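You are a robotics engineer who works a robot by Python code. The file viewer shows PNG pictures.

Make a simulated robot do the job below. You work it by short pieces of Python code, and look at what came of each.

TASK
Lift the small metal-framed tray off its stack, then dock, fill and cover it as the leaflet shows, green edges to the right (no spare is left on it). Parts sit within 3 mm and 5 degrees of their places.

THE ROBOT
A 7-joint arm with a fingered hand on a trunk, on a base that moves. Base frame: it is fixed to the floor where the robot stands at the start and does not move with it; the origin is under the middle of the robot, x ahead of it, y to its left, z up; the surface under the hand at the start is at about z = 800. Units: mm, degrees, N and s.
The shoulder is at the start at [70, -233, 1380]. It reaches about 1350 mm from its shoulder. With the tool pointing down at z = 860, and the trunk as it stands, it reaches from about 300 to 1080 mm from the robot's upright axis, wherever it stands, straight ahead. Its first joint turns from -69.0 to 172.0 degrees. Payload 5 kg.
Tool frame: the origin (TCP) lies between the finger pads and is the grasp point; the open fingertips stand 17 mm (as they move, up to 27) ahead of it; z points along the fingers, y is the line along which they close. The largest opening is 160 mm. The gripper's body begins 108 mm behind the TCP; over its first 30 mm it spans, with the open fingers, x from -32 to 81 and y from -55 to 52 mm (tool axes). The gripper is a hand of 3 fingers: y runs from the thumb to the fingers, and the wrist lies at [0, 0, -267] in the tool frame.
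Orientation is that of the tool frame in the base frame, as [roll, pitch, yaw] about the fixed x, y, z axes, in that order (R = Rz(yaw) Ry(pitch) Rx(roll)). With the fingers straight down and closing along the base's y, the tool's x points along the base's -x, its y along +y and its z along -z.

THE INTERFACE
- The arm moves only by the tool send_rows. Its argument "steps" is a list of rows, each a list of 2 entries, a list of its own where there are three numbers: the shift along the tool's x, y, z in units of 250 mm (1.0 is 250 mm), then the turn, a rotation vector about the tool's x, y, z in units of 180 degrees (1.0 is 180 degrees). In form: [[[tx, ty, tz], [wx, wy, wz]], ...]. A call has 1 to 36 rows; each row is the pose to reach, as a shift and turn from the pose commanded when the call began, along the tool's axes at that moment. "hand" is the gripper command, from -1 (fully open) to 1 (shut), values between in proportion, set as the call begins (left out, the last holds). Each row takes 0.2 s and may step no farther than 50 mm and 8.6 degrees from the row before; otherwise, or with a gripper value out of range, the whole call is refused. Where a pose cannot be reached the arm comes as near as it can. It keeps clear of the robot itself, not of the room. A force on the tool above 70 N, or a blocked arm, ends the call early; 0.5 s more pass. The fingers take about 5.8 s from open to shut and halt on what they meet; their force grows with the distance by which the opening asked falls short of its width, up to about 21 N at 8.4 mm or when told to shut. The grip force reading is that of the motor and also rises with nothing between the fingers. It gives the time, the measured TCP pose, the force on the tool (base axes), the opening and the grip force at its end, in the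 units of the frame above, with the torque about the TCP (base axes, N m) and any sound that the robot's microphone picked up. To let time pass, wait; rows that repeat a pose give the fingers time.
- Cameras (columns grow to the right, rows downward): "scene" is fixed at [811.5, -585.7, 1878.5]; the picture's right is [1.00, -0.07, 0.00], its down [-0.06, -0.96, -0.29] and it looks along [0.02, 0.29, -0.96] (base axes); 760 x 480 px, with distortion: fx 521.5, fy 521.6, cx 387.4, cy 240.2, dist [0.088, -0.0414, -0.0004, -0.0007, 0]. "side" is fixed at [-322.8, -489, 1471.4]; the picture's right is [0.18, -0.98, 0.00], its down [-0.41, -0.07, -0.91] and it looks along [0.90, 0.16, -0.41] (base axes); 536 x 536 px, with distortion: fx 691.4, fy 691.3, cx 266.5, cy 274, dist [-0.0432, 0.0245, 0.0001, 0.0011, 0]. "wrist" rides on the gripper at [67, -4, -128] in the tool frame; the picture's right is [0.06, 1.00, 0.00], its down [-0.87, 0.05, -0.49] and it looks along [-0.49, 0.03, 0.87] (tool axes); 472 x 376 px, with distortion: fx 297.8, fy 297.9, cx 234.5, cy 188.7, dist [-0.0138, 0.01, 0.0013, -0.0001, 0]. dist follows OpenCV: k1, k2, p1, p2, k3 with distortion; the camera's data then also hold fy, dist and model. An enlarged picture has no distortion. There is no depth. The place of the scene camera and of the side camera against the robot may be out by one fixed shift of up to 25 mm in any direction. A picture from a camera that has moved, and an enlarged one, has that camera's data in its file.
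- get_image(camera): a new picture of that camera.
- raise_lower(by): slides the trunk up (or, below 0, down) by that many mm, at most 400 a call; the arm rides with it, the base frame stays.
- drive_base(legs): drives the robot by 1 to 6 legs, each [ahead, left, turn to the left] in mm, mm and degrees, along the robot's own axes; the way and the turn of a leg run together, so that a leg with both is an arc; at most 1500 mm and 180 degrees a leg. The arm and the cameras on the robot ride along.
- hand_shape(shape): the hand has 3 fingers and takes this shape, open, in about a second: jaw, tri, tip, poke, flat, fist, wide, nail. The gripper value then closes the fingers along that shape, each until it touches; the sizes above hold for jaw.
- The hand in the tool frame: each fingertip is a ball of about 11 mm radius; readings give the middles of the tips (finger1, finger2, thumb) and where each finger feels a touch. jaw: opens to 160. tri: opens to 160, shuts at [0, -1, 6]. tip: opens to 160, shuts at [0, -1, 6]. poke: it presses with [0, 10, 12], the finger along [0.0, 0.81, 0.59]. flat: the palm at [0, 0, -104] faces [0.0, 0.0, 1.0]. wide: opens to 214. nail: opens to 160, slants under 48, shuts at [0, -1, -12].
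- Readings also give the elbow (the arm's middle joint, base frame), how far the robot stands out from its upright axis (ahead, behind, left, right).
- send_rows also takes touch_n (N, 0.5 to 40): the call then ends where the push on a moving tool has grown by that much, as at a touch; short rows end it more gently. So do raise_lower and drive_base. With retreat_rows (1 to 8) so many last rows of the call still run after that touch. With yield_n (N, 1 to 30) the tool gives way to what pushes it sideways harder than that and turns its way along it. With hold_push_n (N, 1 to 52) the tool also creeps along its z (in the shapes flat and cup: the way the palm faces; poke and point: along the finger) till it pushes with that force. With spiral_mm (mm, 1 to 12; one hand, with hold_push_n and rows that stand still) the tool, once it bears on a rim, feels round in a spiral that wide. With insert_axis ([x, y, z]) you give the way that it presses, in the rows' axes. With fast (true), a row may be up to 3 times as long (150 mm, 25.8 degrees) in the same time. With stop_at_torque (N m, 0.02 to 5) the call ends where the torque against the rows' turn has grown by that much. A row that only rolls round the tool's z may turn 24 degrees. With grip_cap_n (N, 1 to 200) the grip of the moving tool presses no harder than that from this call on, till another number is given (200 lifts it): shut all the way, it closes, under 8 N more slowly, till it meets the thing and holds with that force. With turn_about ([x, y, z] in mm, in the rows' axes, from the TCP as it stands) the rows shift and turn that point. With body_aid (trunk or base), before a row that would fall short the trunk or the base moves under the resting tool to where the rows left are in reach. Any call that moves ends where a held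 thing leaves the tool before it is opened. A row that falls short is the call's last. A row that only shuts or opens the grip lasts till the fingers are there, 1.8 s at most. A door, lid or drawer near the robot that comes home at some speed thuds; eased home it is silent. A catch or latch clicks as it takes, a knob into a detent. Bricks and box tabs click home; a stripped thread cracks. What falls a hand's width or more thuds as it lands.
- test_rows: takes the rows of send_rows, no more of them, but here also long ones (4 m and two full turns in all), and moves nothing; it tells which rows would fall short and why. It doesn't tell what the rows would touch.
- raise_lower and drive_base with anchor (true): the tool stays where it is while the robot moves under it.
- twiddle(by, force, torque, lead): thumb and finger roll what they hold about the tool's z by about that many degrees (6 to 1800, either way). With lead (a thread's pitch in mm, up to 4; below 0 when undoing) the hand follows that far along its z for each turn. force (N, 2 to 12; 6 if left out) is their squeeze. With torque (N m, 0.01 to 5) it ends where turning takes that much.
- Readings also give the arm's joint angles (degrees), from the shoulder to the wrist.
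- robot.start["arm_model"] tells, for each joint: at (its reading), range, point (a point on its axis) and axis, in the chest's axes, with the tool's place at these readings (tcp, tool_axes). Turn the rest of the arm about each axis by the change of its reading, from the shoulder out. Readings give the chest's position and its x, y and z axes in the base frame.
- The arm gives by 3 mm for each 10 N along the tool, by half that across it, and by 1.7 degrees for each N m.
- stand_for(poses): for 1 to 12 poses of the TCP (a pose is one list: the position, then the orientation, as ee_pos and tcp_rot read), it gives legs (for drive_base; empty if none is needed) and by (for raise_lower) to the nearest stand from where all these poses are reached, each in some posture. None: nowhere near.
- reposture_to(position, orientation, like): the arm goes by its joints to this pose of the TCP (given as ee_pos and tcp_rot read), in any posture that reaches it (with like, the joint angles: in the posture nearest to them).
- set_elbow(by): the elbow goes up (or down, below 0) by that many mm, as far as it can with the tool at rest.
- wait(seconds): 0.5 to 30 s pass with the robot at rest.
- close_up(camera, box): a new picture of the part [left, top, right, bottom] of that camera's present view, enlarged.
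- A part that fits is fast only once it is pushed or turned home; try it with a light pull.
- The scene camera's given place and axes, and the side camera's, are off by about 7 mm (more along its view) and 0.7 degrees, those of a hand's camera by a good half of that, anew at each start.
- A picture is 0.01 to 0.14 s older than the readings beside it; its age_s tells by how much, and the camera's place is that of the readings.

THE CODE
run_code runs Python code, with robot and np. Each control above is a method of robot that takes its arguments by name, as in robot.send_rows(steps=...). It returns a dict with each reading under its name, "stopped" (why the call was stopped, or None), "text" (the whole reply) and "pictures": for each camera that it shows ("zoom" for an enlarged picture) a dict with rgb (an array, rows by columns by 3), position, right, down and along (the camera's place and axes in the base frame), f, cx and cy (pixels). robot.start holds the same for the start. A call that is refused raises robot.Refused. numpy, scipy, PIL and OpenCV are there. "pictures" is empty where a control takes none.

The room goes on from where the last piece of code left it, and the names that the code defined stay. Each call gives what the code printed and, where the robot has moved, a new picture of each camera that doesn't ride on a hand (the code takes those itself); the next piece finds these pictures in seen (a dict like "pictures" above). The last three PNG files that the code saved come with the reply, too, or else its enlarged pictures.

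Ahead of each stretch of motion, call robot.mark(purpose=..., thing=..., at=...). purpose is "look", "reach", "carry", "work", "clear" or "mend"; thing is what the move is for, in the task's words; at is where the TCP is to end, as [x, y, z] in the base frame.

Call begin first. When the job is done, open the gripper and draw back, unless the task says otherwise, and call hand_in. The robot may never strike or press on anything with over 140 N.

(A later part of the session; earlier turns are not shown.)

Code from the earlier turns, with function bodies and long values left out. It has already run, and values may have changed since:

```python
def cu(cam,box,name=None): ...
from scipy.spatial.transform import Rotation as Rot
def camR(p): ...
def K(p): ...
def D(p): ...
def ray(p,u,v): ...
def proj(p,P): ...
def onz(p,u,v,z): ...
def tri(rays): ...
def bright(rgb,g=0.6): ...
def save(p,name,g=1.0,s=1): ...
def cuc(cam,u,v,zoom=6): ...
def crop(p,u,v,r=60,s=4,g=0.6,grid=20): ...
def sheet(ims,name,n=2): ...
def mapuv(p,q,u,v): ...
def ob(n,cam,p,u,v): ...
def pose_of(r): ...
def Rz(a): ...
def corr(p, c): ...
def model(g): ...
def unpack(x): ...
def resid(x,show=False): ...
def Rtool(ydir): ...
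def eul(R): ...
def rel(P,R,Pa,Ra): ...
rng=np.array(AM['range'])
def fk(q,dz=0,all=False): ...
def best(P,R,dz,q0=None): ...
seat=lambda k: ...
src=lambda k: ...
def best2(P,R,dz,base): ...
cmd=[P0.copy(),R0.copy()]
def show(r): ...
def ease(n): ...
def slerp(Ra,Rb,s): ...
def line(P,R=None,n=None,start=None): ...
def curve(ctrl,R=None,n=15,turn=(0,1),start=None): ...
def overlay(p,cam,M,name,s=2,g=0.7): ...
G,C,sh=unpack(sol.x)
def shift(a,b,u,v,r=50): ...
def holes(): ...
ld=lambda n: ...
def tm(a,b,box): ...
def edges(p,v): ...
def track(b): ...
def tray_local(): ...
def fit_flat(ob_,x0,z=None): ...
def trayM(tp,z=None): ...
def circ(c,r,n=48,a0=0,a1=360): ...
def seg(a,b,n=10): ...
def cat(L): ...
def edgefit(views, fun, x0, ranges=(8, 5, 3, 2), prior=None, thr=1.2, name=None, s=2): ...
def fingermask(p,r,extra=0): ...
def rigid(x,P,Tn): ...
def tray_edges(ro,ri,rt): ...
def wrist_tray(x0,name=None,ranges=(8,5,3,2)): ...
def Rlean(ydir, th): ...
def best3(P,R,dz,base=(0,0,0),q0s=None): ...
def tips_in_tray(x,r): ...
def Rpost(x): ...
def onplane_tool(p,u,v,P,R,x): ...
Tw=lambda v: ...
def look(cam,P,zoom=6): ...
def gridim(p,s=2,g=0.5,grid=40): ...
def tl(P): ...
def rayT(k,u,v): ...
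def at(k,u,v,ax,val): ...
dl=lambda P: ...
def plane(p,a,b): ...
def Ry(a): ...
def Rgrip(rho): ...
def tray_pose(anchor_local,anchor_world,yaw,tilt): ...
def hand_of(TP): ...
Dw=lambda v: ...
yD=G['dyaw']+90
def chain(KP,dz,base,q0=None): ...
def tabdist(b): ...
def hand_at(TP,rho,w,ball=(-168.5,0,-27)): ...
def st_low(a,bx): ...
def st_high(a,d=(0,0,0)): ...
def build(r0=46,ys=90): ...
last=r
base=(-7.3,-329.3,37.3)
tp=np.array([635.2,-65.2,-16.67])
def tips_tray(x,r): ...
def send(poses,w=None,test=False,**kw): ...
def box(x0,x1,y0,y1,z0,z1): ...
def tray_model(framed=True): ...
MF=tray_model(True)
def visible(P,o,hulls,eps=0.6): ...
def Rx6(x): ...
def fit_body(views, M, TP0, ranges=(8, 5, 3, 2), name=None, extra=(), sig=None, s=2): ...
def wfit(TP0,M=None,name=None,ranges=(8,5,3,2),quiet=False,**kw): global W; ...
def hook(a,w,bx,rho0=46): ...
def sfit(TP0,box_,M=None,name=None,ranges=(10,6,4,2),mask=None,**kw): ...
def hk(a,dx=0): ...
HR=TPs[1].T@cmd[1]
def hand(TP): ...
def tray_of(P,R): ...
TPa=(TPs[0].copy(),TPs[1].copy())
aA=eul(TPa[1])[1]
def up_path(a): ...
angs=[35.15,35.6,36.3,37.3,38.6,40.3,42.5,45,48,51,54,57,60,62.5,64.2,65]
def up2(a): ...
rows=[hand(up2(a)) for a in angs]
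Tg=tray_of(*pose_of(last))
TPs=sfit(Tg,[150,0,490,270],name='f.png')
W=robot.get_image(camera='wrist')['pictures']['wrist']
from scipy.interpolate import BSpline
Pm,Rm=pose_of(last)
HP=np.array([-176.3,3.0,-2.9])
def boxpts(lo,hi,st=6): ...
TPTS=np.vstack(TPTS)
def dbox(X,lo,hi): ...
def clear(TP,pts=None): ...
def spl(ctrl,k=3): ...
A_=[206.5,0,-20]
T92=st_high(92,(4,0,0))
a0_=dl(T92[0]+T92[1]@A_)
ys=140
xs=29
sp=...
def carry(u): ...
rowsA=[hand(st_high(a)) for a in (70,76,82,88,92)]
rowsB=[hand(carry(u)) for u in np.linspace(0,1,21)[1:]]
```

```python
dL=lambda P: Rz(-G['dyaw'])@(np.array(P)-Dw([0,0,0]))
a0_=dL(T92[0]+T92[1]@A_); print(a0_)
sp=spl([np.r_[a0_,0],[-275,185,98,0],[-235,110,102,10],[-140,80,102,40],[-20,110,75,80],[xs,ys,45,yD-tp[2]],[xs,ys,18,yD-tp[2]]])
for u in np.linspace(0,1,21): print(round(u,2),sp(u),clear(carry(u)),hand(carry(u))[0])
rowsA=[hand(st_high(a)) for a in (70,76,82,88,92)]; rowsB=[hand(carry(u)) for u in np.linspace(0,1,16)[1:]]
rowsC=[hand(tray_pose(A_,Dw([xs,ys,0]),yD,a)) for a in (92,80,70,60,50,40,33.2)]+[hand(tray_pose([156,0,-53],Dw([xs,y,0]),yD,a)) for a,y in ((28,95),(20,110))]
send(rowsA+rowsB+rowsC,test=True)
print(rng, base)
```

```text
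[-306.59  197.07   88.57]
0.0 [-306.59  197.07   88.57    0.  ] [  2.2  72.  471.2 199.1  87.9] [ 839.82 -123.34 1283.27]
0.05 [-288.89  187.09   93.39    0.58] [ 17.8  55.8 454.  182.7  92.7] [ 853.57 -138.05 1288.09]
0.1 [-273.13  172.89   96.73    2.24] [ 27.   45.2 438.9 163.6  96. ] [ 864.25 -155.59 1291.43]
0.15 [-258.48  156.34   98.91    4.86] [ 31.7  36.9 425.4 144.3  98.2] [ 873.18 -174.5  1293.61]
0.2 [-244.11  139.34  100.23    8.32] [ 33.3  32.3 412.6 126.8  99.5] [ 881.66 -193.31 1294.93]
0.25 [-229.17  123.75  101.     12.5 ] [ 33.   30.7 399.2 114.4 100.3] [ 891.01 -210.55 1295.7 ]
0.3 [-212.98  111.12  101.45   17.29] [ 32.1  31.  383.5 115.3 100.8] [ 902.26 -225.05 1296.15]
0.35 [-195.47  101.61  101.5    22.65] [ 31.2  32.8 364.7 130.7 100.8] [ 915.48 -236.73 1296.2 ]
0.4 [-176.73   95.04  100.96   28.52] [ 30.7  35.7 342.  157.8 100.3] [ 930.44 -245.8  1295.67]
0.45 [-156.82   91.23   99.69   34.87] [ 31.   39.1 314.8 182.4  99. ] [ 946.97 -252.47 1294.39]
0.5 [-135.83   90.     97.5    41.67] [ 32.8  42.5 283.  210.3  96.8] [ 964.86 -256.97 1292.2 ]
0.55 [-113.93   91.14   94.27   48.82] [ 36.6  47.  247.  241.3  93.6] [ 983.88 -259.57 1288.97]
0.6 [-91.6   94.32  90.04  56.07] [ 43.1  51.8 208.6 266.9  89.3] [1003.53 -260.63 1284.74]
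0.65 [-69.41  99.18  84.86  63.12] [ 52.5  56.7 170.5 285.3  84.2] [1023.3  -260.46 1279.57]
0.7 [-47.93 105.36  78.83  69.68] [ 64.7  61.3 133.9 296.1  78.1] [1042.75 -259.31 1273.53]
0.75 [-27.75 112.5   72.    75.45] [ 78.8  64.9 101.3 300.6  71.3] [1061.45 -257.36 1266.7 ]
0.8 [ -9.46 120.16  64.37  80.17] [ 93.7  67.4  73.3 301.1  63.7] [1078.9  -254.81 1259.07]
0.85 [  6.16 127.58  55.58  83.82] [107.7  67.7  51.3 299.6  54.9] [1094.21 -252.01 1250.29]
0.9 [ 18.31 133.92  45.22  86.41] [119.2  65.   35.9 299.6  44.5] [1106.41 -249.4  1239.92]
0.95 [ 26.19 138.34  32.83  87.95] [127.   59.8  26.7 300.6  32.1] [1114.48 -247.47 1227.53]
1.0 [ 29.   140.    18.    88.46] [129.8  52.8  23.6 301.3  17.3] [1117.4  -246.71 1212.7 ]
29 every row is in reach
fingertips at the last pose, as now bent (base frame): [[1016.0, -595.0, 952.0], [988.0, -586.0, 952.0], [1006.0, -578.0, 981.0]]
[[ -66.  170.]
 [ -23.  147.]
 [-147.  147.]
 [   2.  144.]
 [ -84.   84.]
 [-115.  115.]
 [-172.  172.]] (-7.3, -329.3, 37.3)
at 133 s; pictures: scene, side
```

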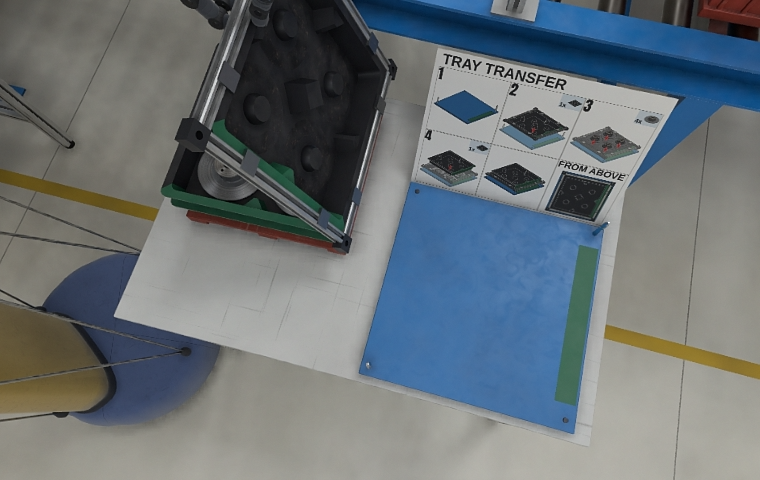

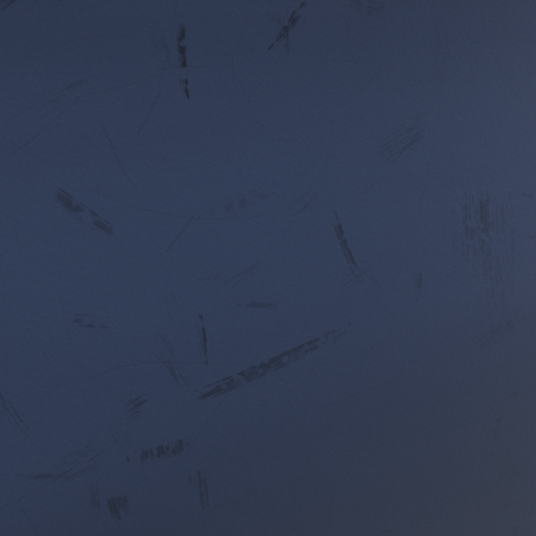

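```python
d0=cmd[0]-hand(st_high(65))[0]
angs=[65.5,67,69.3,72,75,78,81,84,86.8,89.3,91.1]
rows=[]
for i,a in enumerate(angs):
    k=max(0,1-(i+1)/4)
    p,R=hand(st_high(a,(max(0,a-88)/4*4,0,-1.5*(1-k)))); rows.append((p+d0*k,R))
n=25
t=np.arange(1,n+1)/n
us=0.3*t+ (3-2*0.3)*t**2+(0.3-2)*t**3
rows+=[hand(carry(u)) for u in us]
pp=np.array([cmd[0]]+[p for p,R in rows]); RR=[cmd[1]]+[R for p,R in rows]
print(len(rows),np.linalg.norm(np.diff(pp,axis=0),axis=1).round(1),[round(np.degrees(Rot.from_matrix(RR[i+1]@RR[i].T).magnitude()),1) for i in range(len(rows))])
robot.mark(purpose='carry',thing='small metal-framed tray',at=[float(x) for x in rows[-1][0]])
r=send(rows)
print(last['elbow'])
Tg=tray_of(*pose_of(last))
W=robot.get_image(camera='wrist')['pictures']['wrist']; save(W,'w.png',1.0,2)
```

```text
36 [ 3.1  9.3 14.4 17.  18.9 18.9 18.9 18.9 17.7 17.1 13.2 12.9  9.4 12.1 14.6 16.8 18.5 19.2 19.1 19.1 19.4 20.2 21.3 22.4 22.8 22.4 21.3 19.5 17.2 14.5 11.9
  9.7  7.7  5.9  3.8  1.4] [np.float64(0.5), np.float64(1.5), np.float64(2.3), np.float64(2.7), np.float64(3.0), np.float64(3.0), np.float64(3.0), np.float64(3.0), np.float64(2.8), np.float64(2.5), np.float64(1.8), np.float64(0.9), np.float64(0.3), np.float64(0.7), np.float64(1.3), np.float64(2.1), np.float64(2.9), np.float64(3.8), np.float64(4.7), np.float64(5.6), np.float64(6.4), np.float64(7.2), np.float64(7.8), np.float64(8.2), np.float64(8.1), np.float64(7.5), np.float64(6.5), np.float64(5.2), np.float64(3.8), np.float64(2.7), np.float64(1.8), np.float64(1.0), np.float64(0.5), np.float64(0.2), np.float64(0.1), np.float64(0.0)]
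t 140.8 stop None | pos [1117.7 -246.1 1217. ] rot [169.3, 0.1, -18.3] ydir -108.28 | F [0.2, 1.2, -12.8] M [0.25, -0.06, -0.01] | w 11.3 gf 21.2
   cmd [1117.4  -246.71 1212.7 ] tips [[15.2, 22.5, 6.8], [-15.7, 22.1, 6.3], [-0.3, -9.9, 3.9]] q [107.8, 29.3, -145.4, 44.1, -78.8, 39.1, -115.6] chest z 1531.5
    {'touch': [[15.8, 16.8, 2.1], [-15.6, 17.2, 0.4], [-0.5, -1.7, 1.9]], "joints allow a turn about the tool's z of": [290.0, -50.0]}
[736.6, -377.2, 1653.8]
at 141 s; pictures: scene, side, w.png
```

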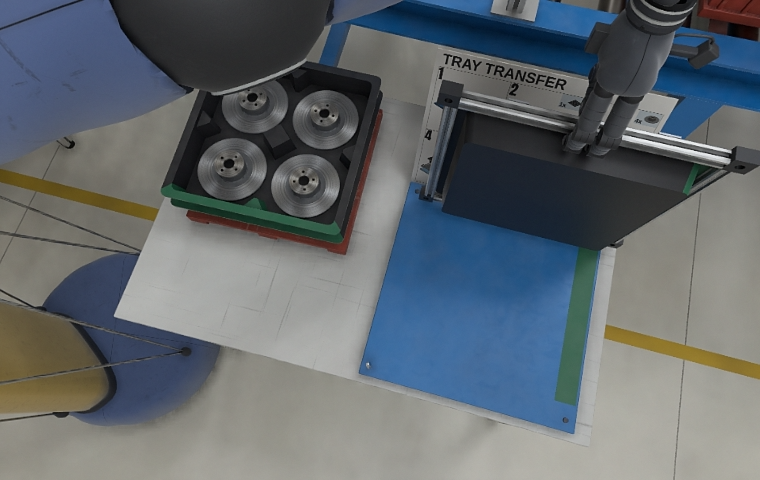

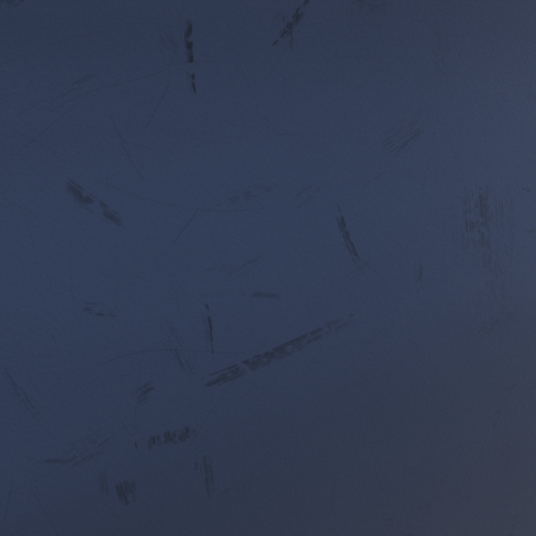

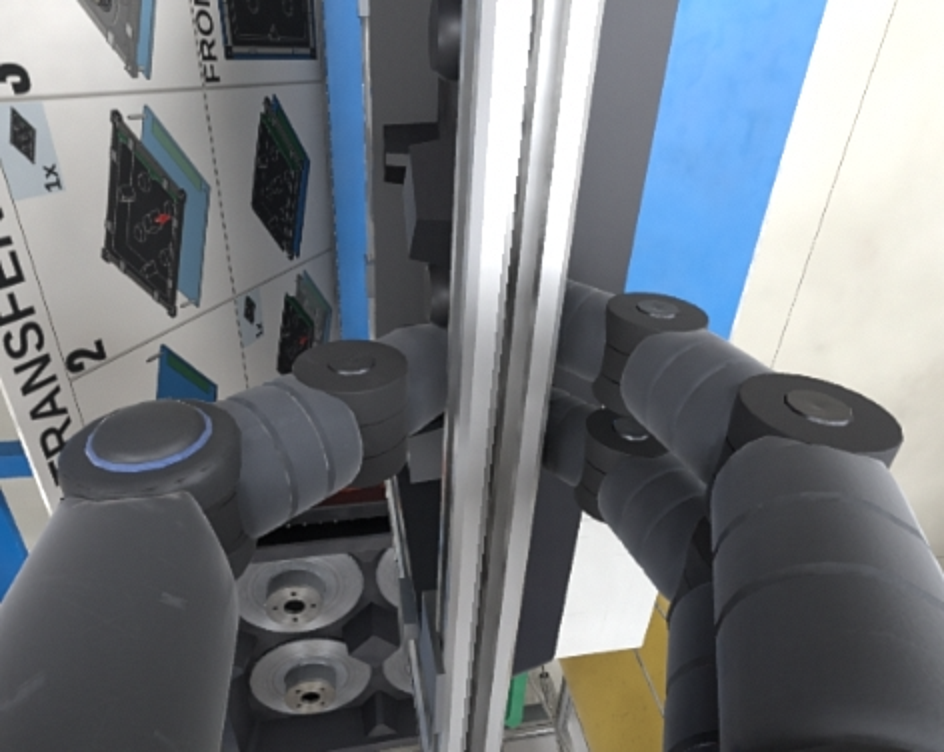

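```python
TPs=sfit(Tg,[400,50,760,277],name='f.png',ranges=(14,10,6,4,2))
tips_tray(np.r_[TPs[0],eul(TPs[1])],last)
for s in (1,-1): print('block edge',dL(TPs[0]+TPs[1]@[206.5,206.5*s,-20]))
print(clear(TPs)); print(np.degrees(Rot.from_matrix((Rz(yD)@Ry(90)).T@TPs[1]).as_rotvec()))
z=cu('scene',[400,50,760,277])
Mk={f'{i}':TPs[0]+TPs[1]@[156*a,156*b,-53] for i,(a,b) in enumerate([(1,1),(1,-1),(-1,1),(-1,-1)])}
overlay(z,'scene',Mk,'o.png',2,0.5)
z=cu('scene',[400,120,560,221]); overlay(z,'scene',Mk,'o2.png',2,0.5)
```

```text
scene body [1117.12 -249.33 1042.29] change [-1.99 -0.24  1.61  0.18  0.33 -0.23] (83, 0.81, 0.24) euler [ 159.87   88.23 -128.36]
   tips in tray [[-171.7, -12.9, -25.1], [-171.8, 18.0, -24.6], [-169.3, 2.5, 7.4]] touch [[-175.4, -13.5, -18.7], [-176.9, 17.9, -18.8], [-172.6, 2.8, -0.4]] rho 81.0 tool x [-0.01 -1.   -0.  ]
block edge [-182.14  142.04   25.92]
block edge [230.84 141.78  21.54]
[125.2  52.9  22.  302.2  21. ]
[0.03 1.66 0.61]
at 141 s; pictures: f.png, o.png, o2.png
```

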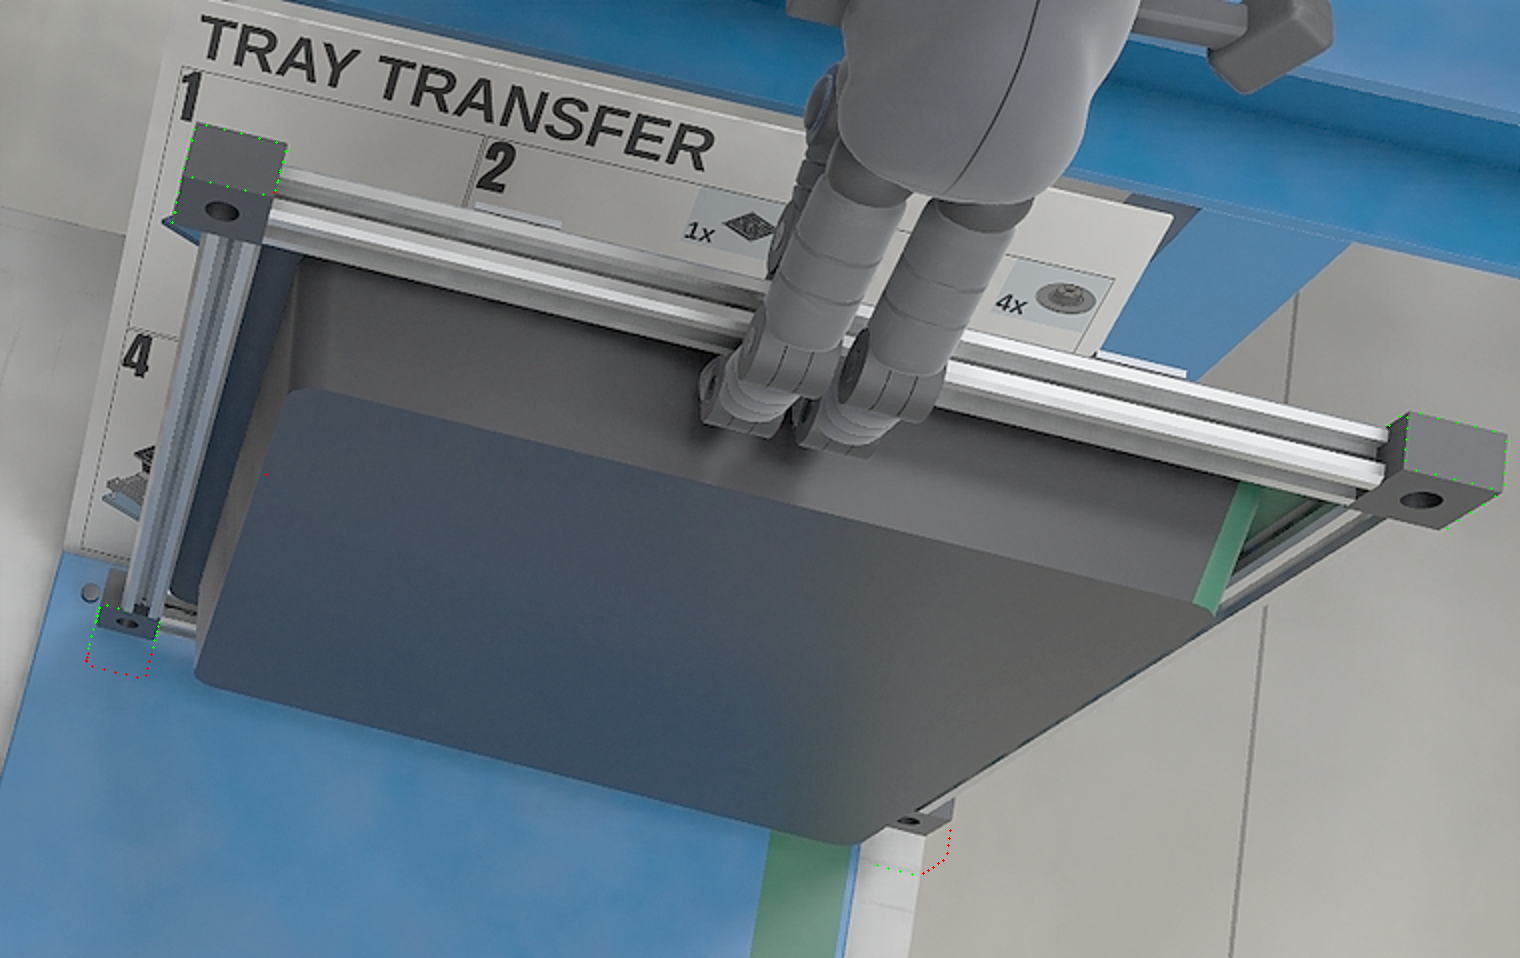

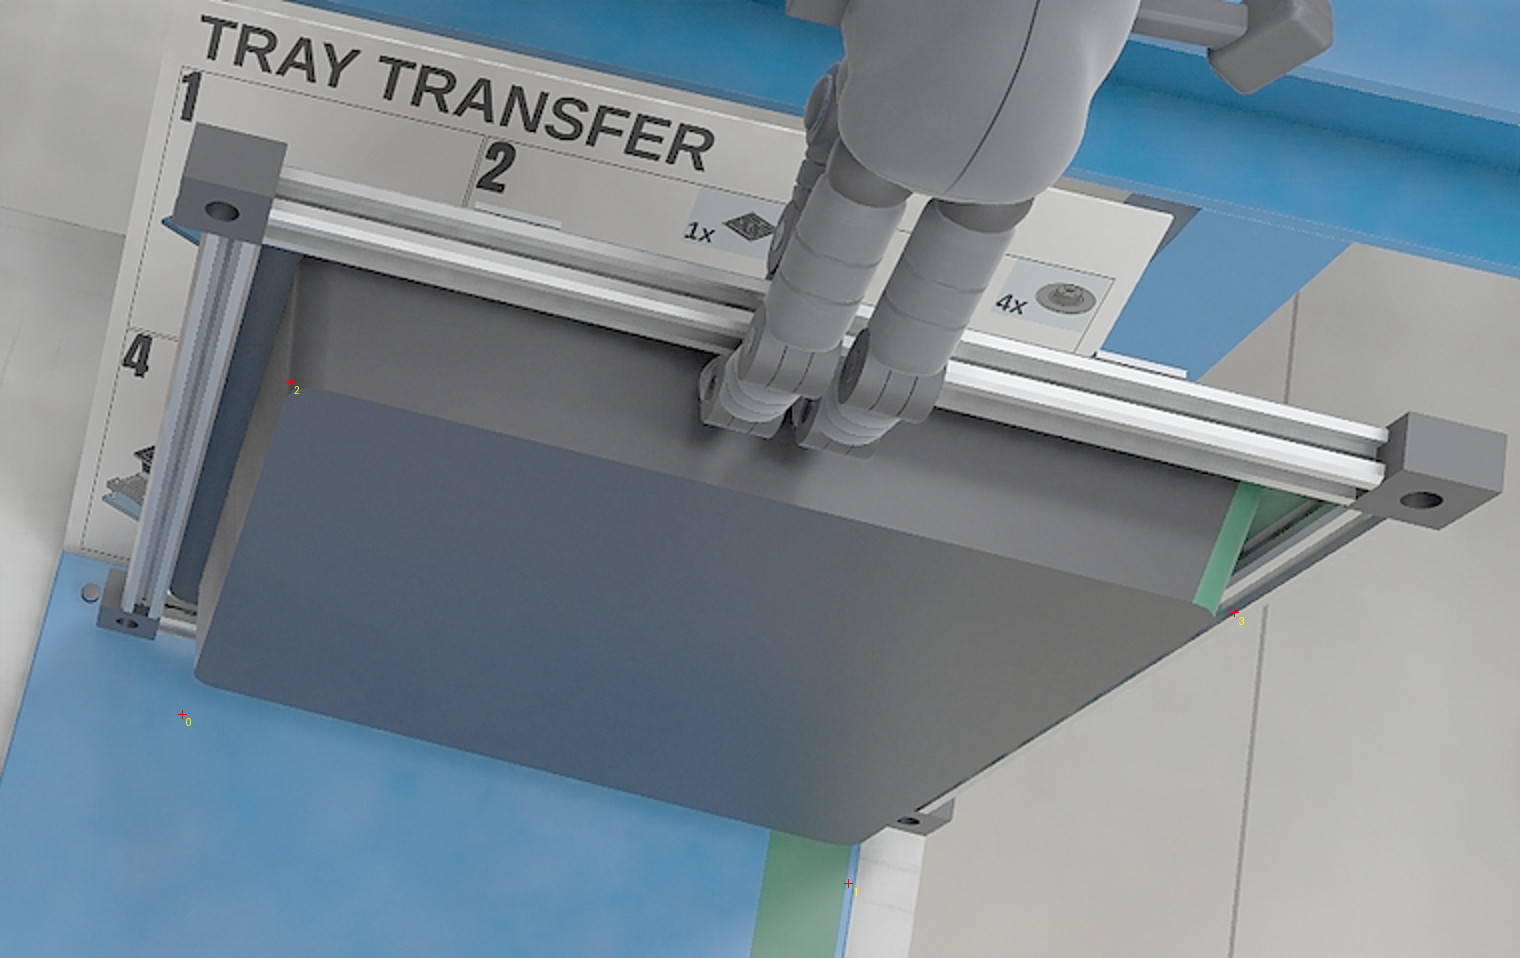

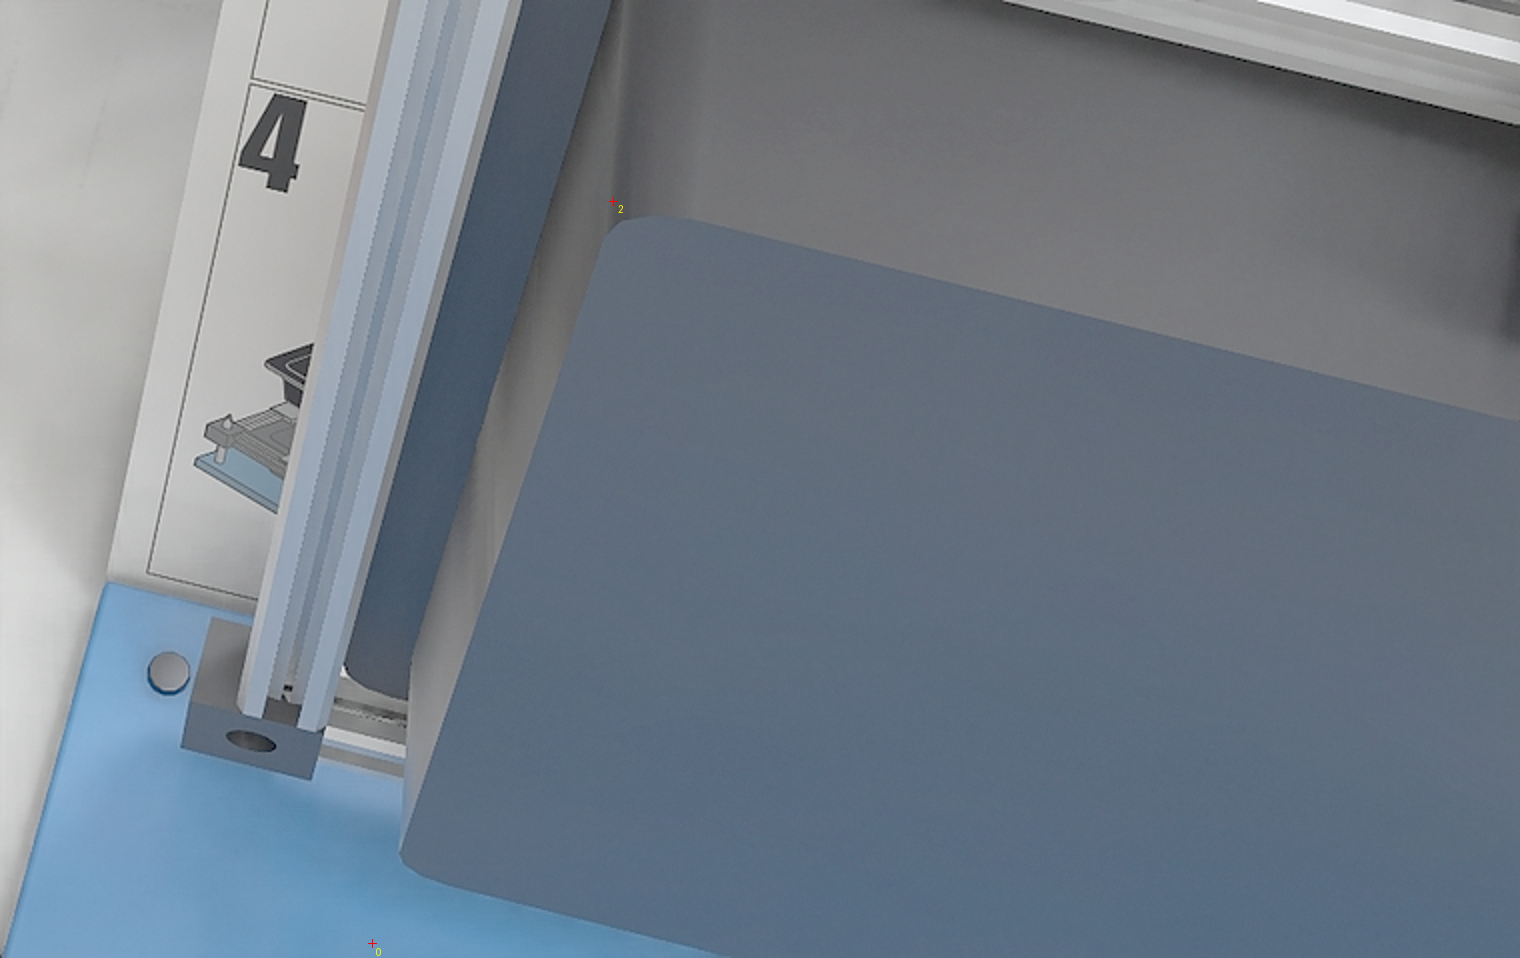

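```python
def under_edges(bw=156,bz=-53,bottom=True):
    L=[]
    for k in range(4):
        Q=Rz(90*k); E=[]
        a,b=176.5,206.5
        E+=[seg([a,b,-20],[b,b,-20],6),seg([b,a,-20],[b,b,-20],6),seg([a,b,0],[b,b,0],6),seg([b,a,0],[b,b,0],6)]
        E+=[seg([b,b,0],[b,b,-20],5),seg([a,b,0],[a,b,-20],5),seg([b,a,0],[b,a,-20],5),circ([191.57,191.57,-20],5.65,12)]
        if bottom: E+=[seg([bw,-180,bz],[bw,180,bz],20)]
        L+=[(p@Q.T,t@Q.T) for p,t in E]
    return cat(L)
z=cu('scene',[400,50,760,277])
top=TPs[0]+TPs[1]@[-190,0,-10]
Tq=(lambda R:(top-R@[-190,0,-10],R))(TPs[1]@Ry(3.3))
MU=(MF[0],under_edges(bottom=False))
TPh,x,info=fit_body([(z,'scene',None)],MU,Tq,(6,4,3,2),'f.png'); print(x,info)
tips_tray(np.r_[TPh[0],eul(TPh[1])],last)
for s in (1,-1): print('block edge',dL(TPh[0]+TPh[1]@[206.5,206.5*s,-20]))
print(clear(TPh)); print(np.degrees(Rot.from_matrix((Rz(yD)@Ry(90)).T@TPh[1]).as_rotvec()))
def funb(x,i):
    L=[]
    for k in range(4):
        p,t=seg([x[0],-180,x[1]],[x[0],180,x[1]],30); Q=TPh[1]@Rz(90*k); L.append((p@Q.T+TPh[0],t@Q.T))
    return cat(L)
print(edgefit([(z,'scene',None)],funb,[155,-53],(6,4,2),name='o.png'))
z2=cu('scene',[560,195,686,275]); save(z2,'o2.png',0.6,2)
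```

```text
[ 2.65  2.73 -1.9   0.47 -0.71 -0.41] (89, 0.74, 0.42)
   tips in tray [[-172.6, -12.9, -25.5], [-173.1, 18.0, -25.2], [-171.9, 2.8, 6.9]] touch [[-176.7, -13.5, -19.3], [-178.4, 17.9, -19.7], [-174.8, 3.0, -1.0]] rho 83.6 tool x [-0.   -1.    0.01]
block edge [-178.85  126.55   23.58]
block edge [234.14 123.38  22.99]
[128.   67.1  38.7 289.4  21.5]
[0.44 4.29 0.1 ]
(array([157.29, -53.5 ]), (53, 0.72, 0.24))
at 141 s; pictures: f.png, o.png, o2.png
```

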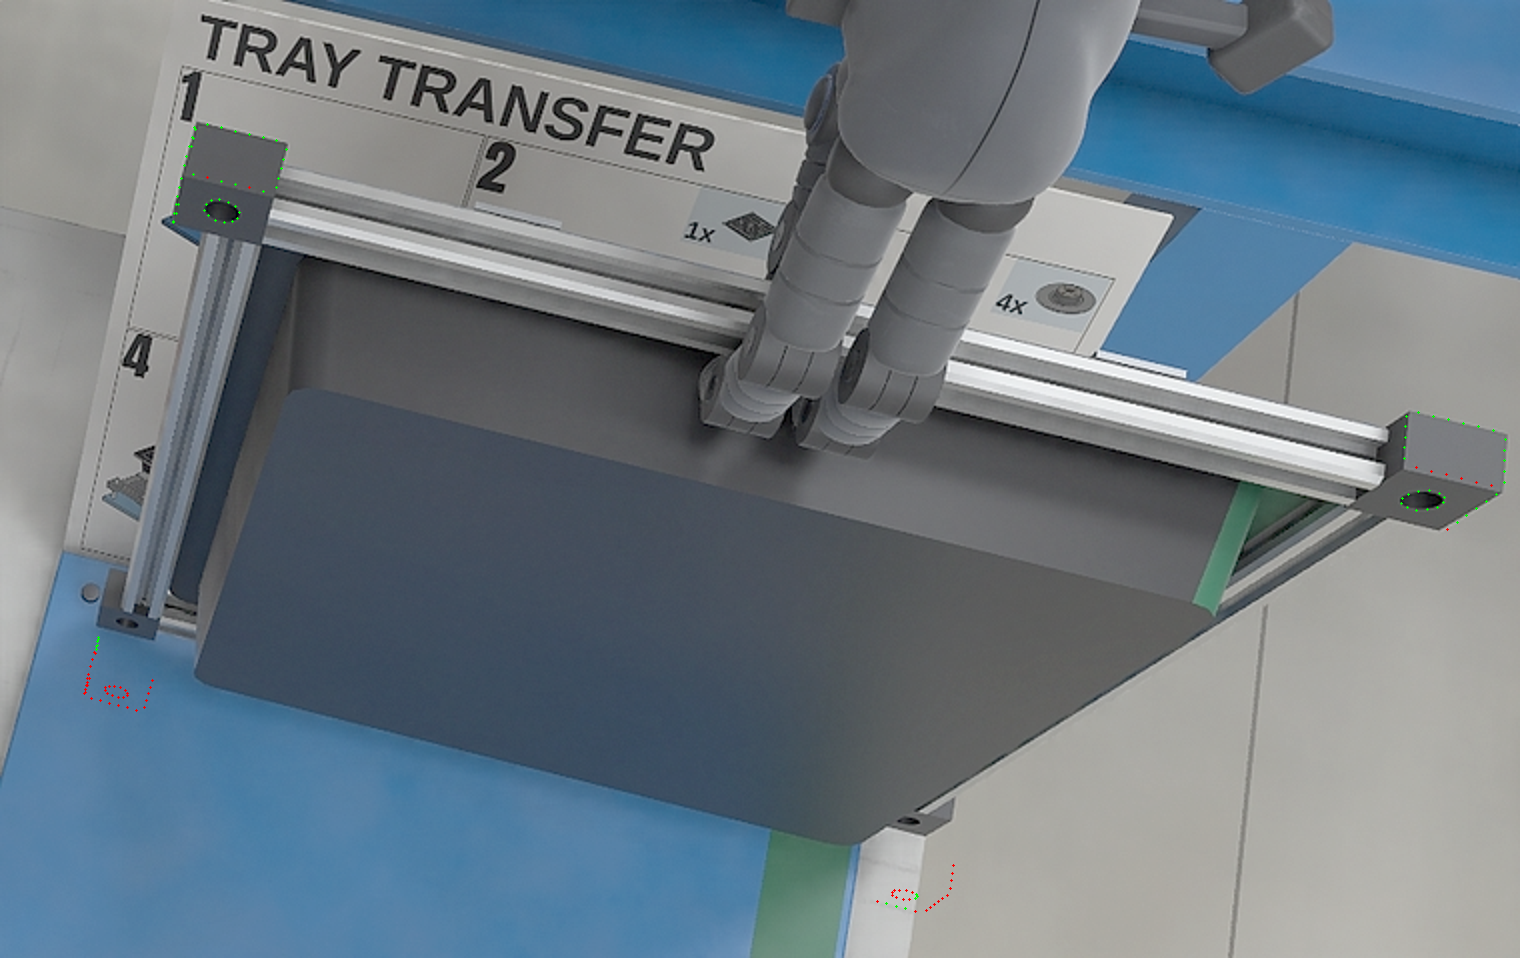

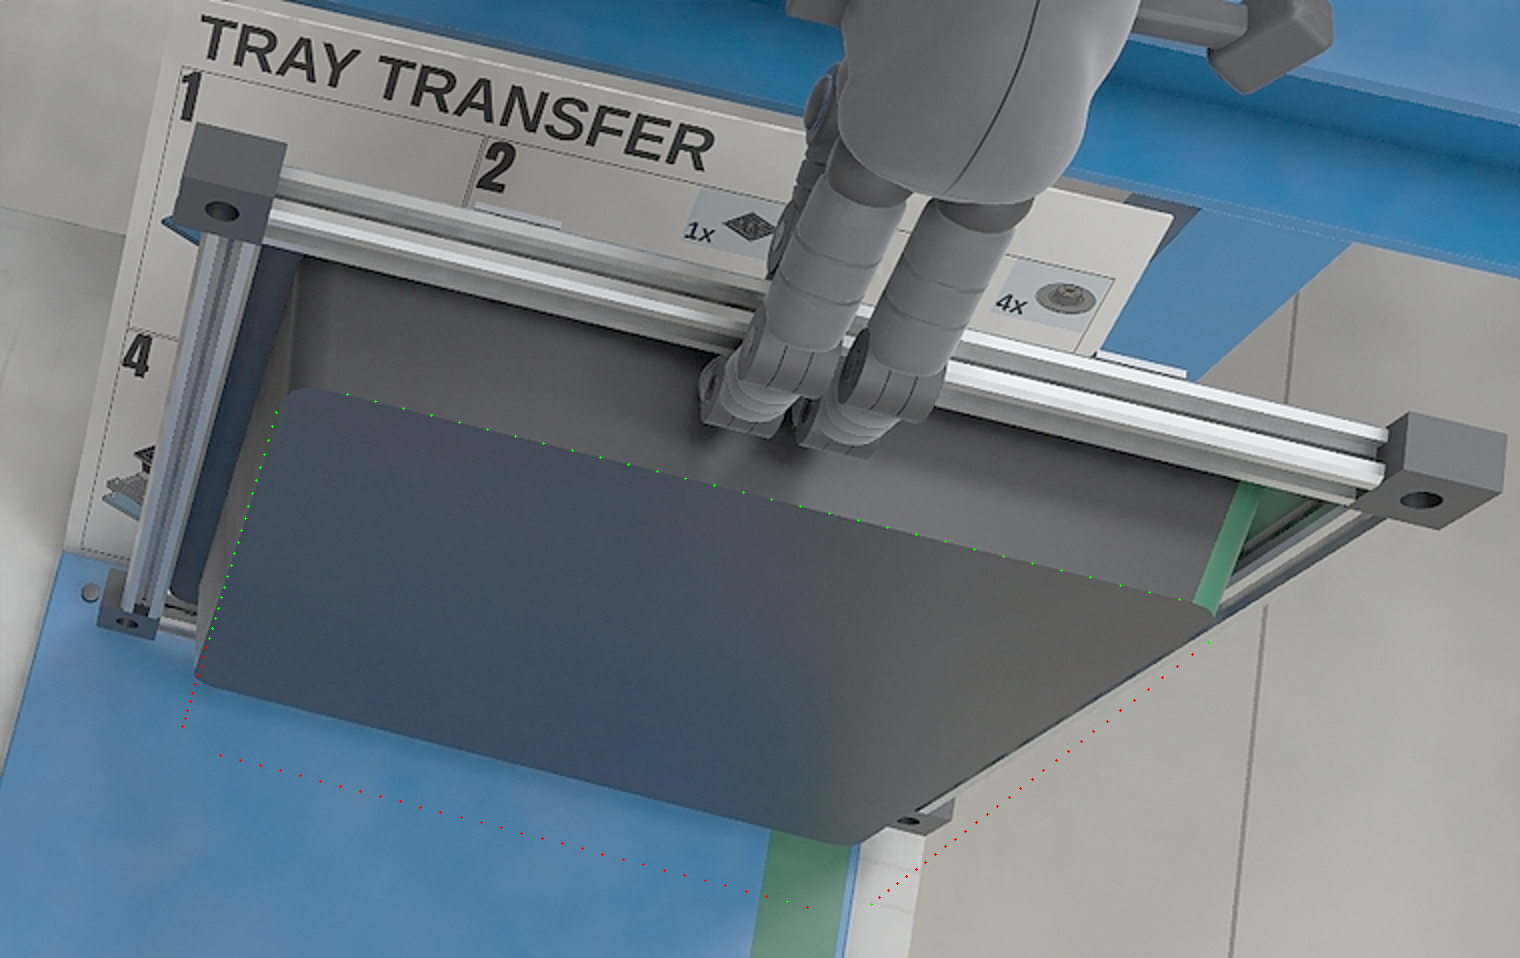

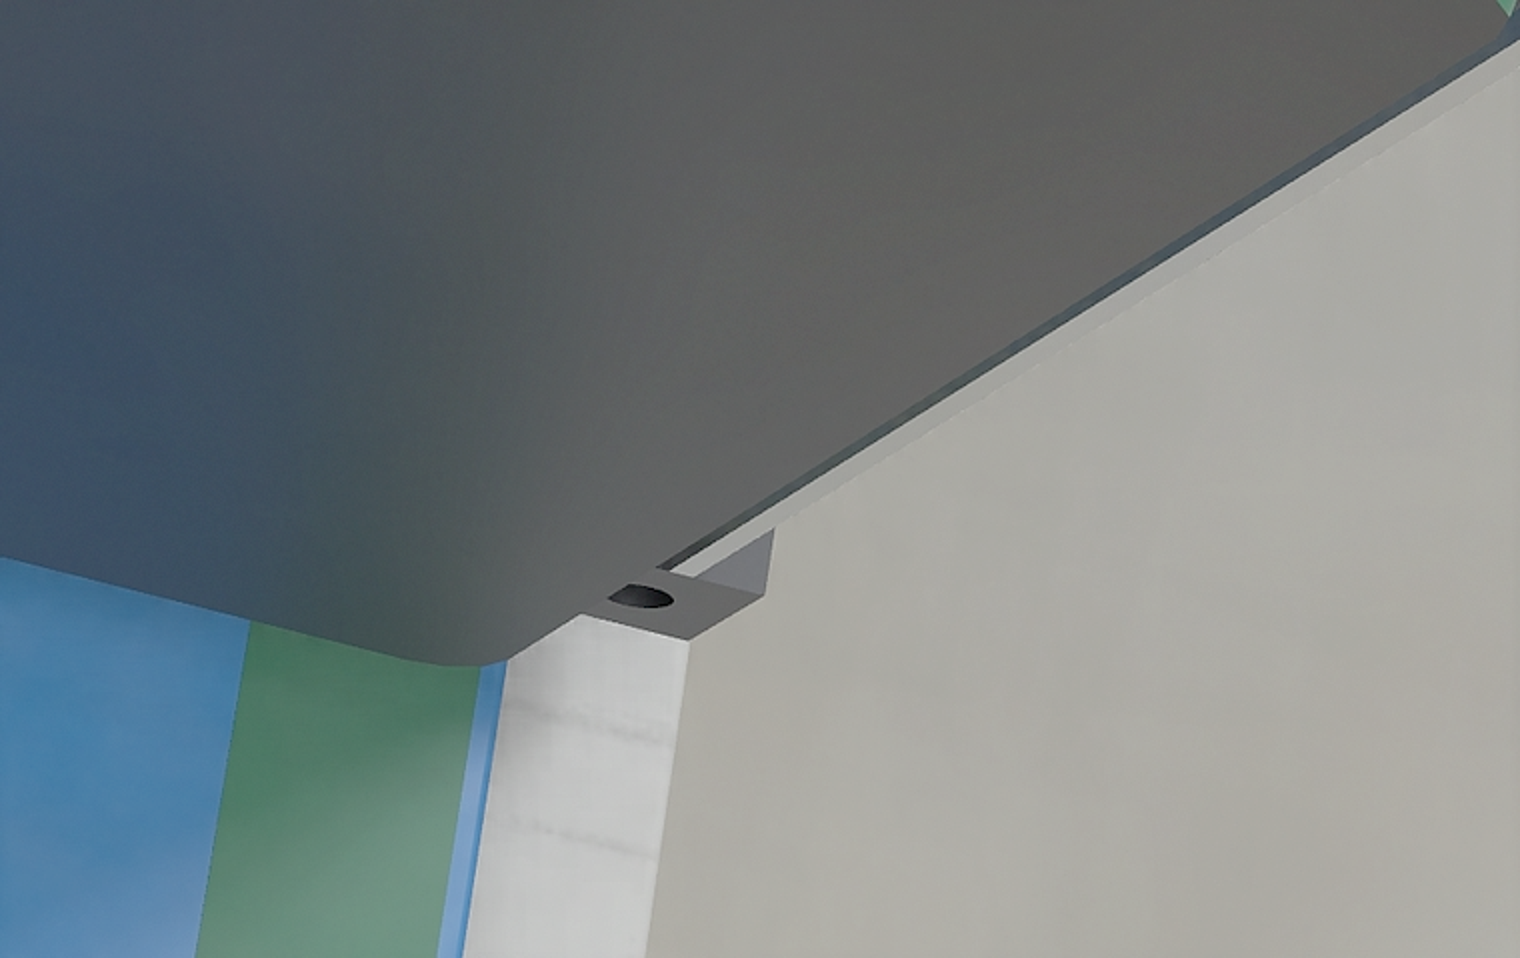

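```python
Tq=(lambda R:(top-R@[-190,0,-10],R))(TPs[1]@Ry(-3.3))
TPh,x,info=fit_body([(z,'scene',None)],MU,Tq,(6,4,3,2)); print(x,info)
xb,info=edgefit([(z,'scene',None)],funb,[155,-53],(6,4,2)); print(xb,info)
MU=(MF[0],under_edges(xb[0],xb[1]))
TPh,x,info=fit_body([(z,'scene',None)],MU,TPh,(3,2),'f.png'); print(x,info)
tips_tray(np.r_[TPh[0],eul(TPh[1])],last)
for s in (1,-1): print('block edge',dL(TPh[0]+TPh[1]@[206.5,206.5*s,-20]))
print(clear(TPh)); print(np.degrees(Rot.from_matrix((Rz(yD)@Ry(90)).T@TPh[1]).as_rotvec()))
```

```text
[-0.28 -0.62  0.12 -0.37  0.14 -0.05] (149, 0.98, 0.2)
[155.58 -53.88] (104, 0.9, 0.1)
[-0.01 -0.01  0.01 -0.01 -0.   -0.  ] (213, 0.97, 0.06)
   tips in tray [[-172.2, -13.0, -26.7], [-172.4, 17.9, -26.2], [-168.2, 2.5, 5.6]] touch [[-175.7, -13.5, -20.1], [-177.1, 17.9, -20.2], [-171.9, 2.7, -2.0]] rho 78.1 tool x [-0.01 -1.    0.  ]
block edge [-182.27  162.96   25.62]
block edge [230.71 162.26  21.16]
[125.6  35.4   2.6 320.3  21.2]
[ 0.1  -1.24  0.62]
at 141 s; pictures: f.png
```

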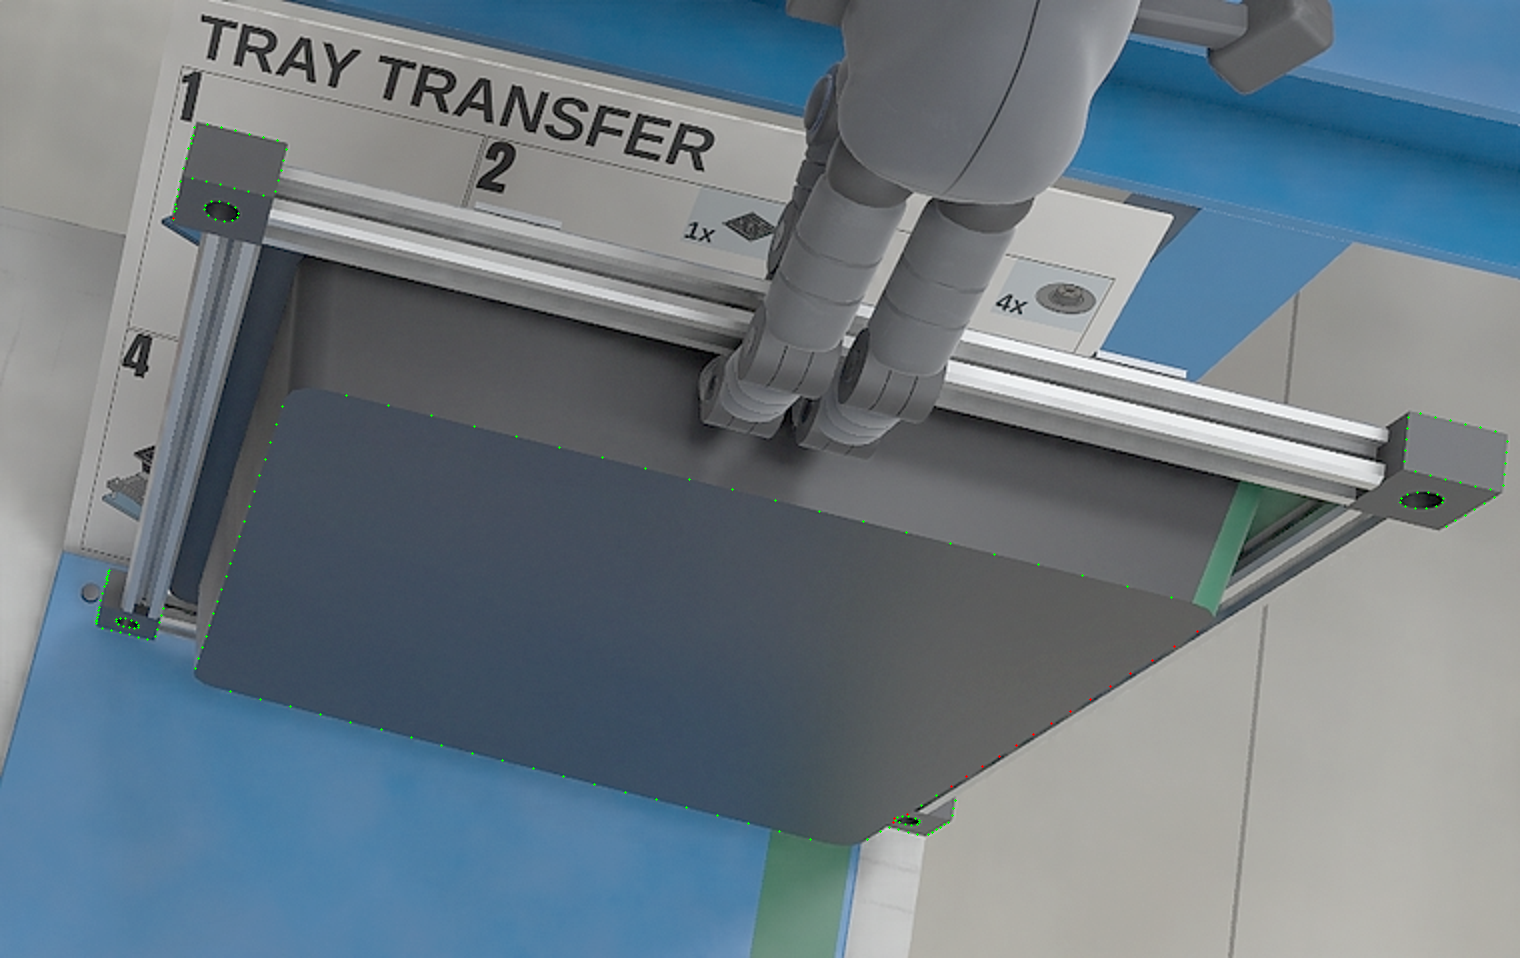

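```python
B_=[155.6,0,-53.9]
HP=TPh[1].T@(cmd[0]-TPh[0]); HR=TPh[1].T@cmd[1]; print(HP,np.array(eul(HR)))
xs,ys=25,143
def lay(a,z=0): return tray_pose(A_,Dw([xs,ys,z]),yD,a)
rows=[]
A0=dL(TPh[0]+TPh[1]@A_)
for s,sz in zip([.1,.35,.65,.88,1,1,1,1],[.04,.17,.38,.6,.78,.9,.97,1.0]):
    Rt=slerp(TPh[1],lay(86)[1],sz)
    a=np.r_[A0[:2]+(np.array([xs,ys])-A0[:2])*s,A0[2]+(-1-A0[2])*sz]
    rows.append(hand((Dw(a)-Rt@A_,Rt)))
rows+=[hand(lay(a,-1.5)) for a in (85.3,84,82,79.3,76.2,73,69.8,66.7,64,61.9,60.5,60)]
send(rows,test=True)
robot.mark(purpose='carry',thing='small metal-framed tray',at=[float(x) for x in rows[-1][0]])
r=send(rows)
Tg=lay(60)
z=cu('scene',[380,110,760,350])
TPh,x,info=fit_body([(z,'scene',None)],MU,Tg,(12,8,6,4,2),'f.png'); print(x,info)
def rep(T):
    tips_tray(np.r_[T[0],eul(T[1])],last)
    print('block edges',[dL(T[0]+T[1]@[206.5,206.5*s,-20]) for s in (1,-1)],'B',[dL(T[0]+T[1]@[155.6,155.6*s,-53.9]) for s in (1,-1)])
    print('clear',clear(T),'euler vs dock',np.array(eul(Rz(-yD)@T[1])),'elbow',last['elbow'])
rep(TPh)
W=robot.get_image(camera='wrist')['pictures']['wrist']; save(W,'w.png',1.0,2)
```

```text
[-169.82    2.3    -4.  ] [-102.22    0.17  -90.77]
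20 every row is in reach
fingertips at the last pose, as now bent (base frame): [[1057.0, -461.0, 1135.0], [1028.0, -452.0, 1135.0], [1052.0, -429.0, 1147.0]]
t 145.3 stop None | pos [1047.9 -439.5 1152.9] rot [-162.5, -0.6, -18.8] ydir -108.61 | F [0.4, -1.8, -4.2] M [0.13, 0.08, 0.0] | w 11.2 gf 21.0
   cmd [1051.21 -437.33 1145.14] tips [[15.7, 22.6, 6.6], [-15.7, 22.1, 6.3], [-0.3, -9.3, 4.4]] q [110.9, 75.0, -121.3, 83.7, -63.0, 12.7, -113.0] chest z 1532.6
    {'touch': [[16.0, 17.7, 1.3], [-17.5, 17.6, 5.8], [-0.7, -1.2, 2.9]], "joints allow a turn about the tool's z of": [290.0, -60.0]}
[-1.15 -3.3   1.99 -1.18 -1.18 -0.98] (70, 0.81, 0.18)
   tips in tray [[-171.2, -16.3, -27.3], [-172.0, 15.1, -26.7], [-167.2, -0.3, 4.4]] touch [[-175.4, -16.7, -21.4], [-171.6, 16.9, -22.2], [-170.3, 0.1, -3.2]] rho 78.2 tool x [ 0.02 -1.   -0.  ]
block edges [array([-175.1 ,  140.46,   -4.42]), array([237.7 , 133.49,   6.36])] B [array([-125.87,   85.17,   24.73]), array([185.18,  79.92,  32.85])]
clear [130.8  51.2  38.  221.9  -4.4] euler vs dock [-3.06 60.7  -3.63] elbow [657.4, -789.6, 1577.4]
at 145 s; pictures: scene, side, f.png, w.png
```

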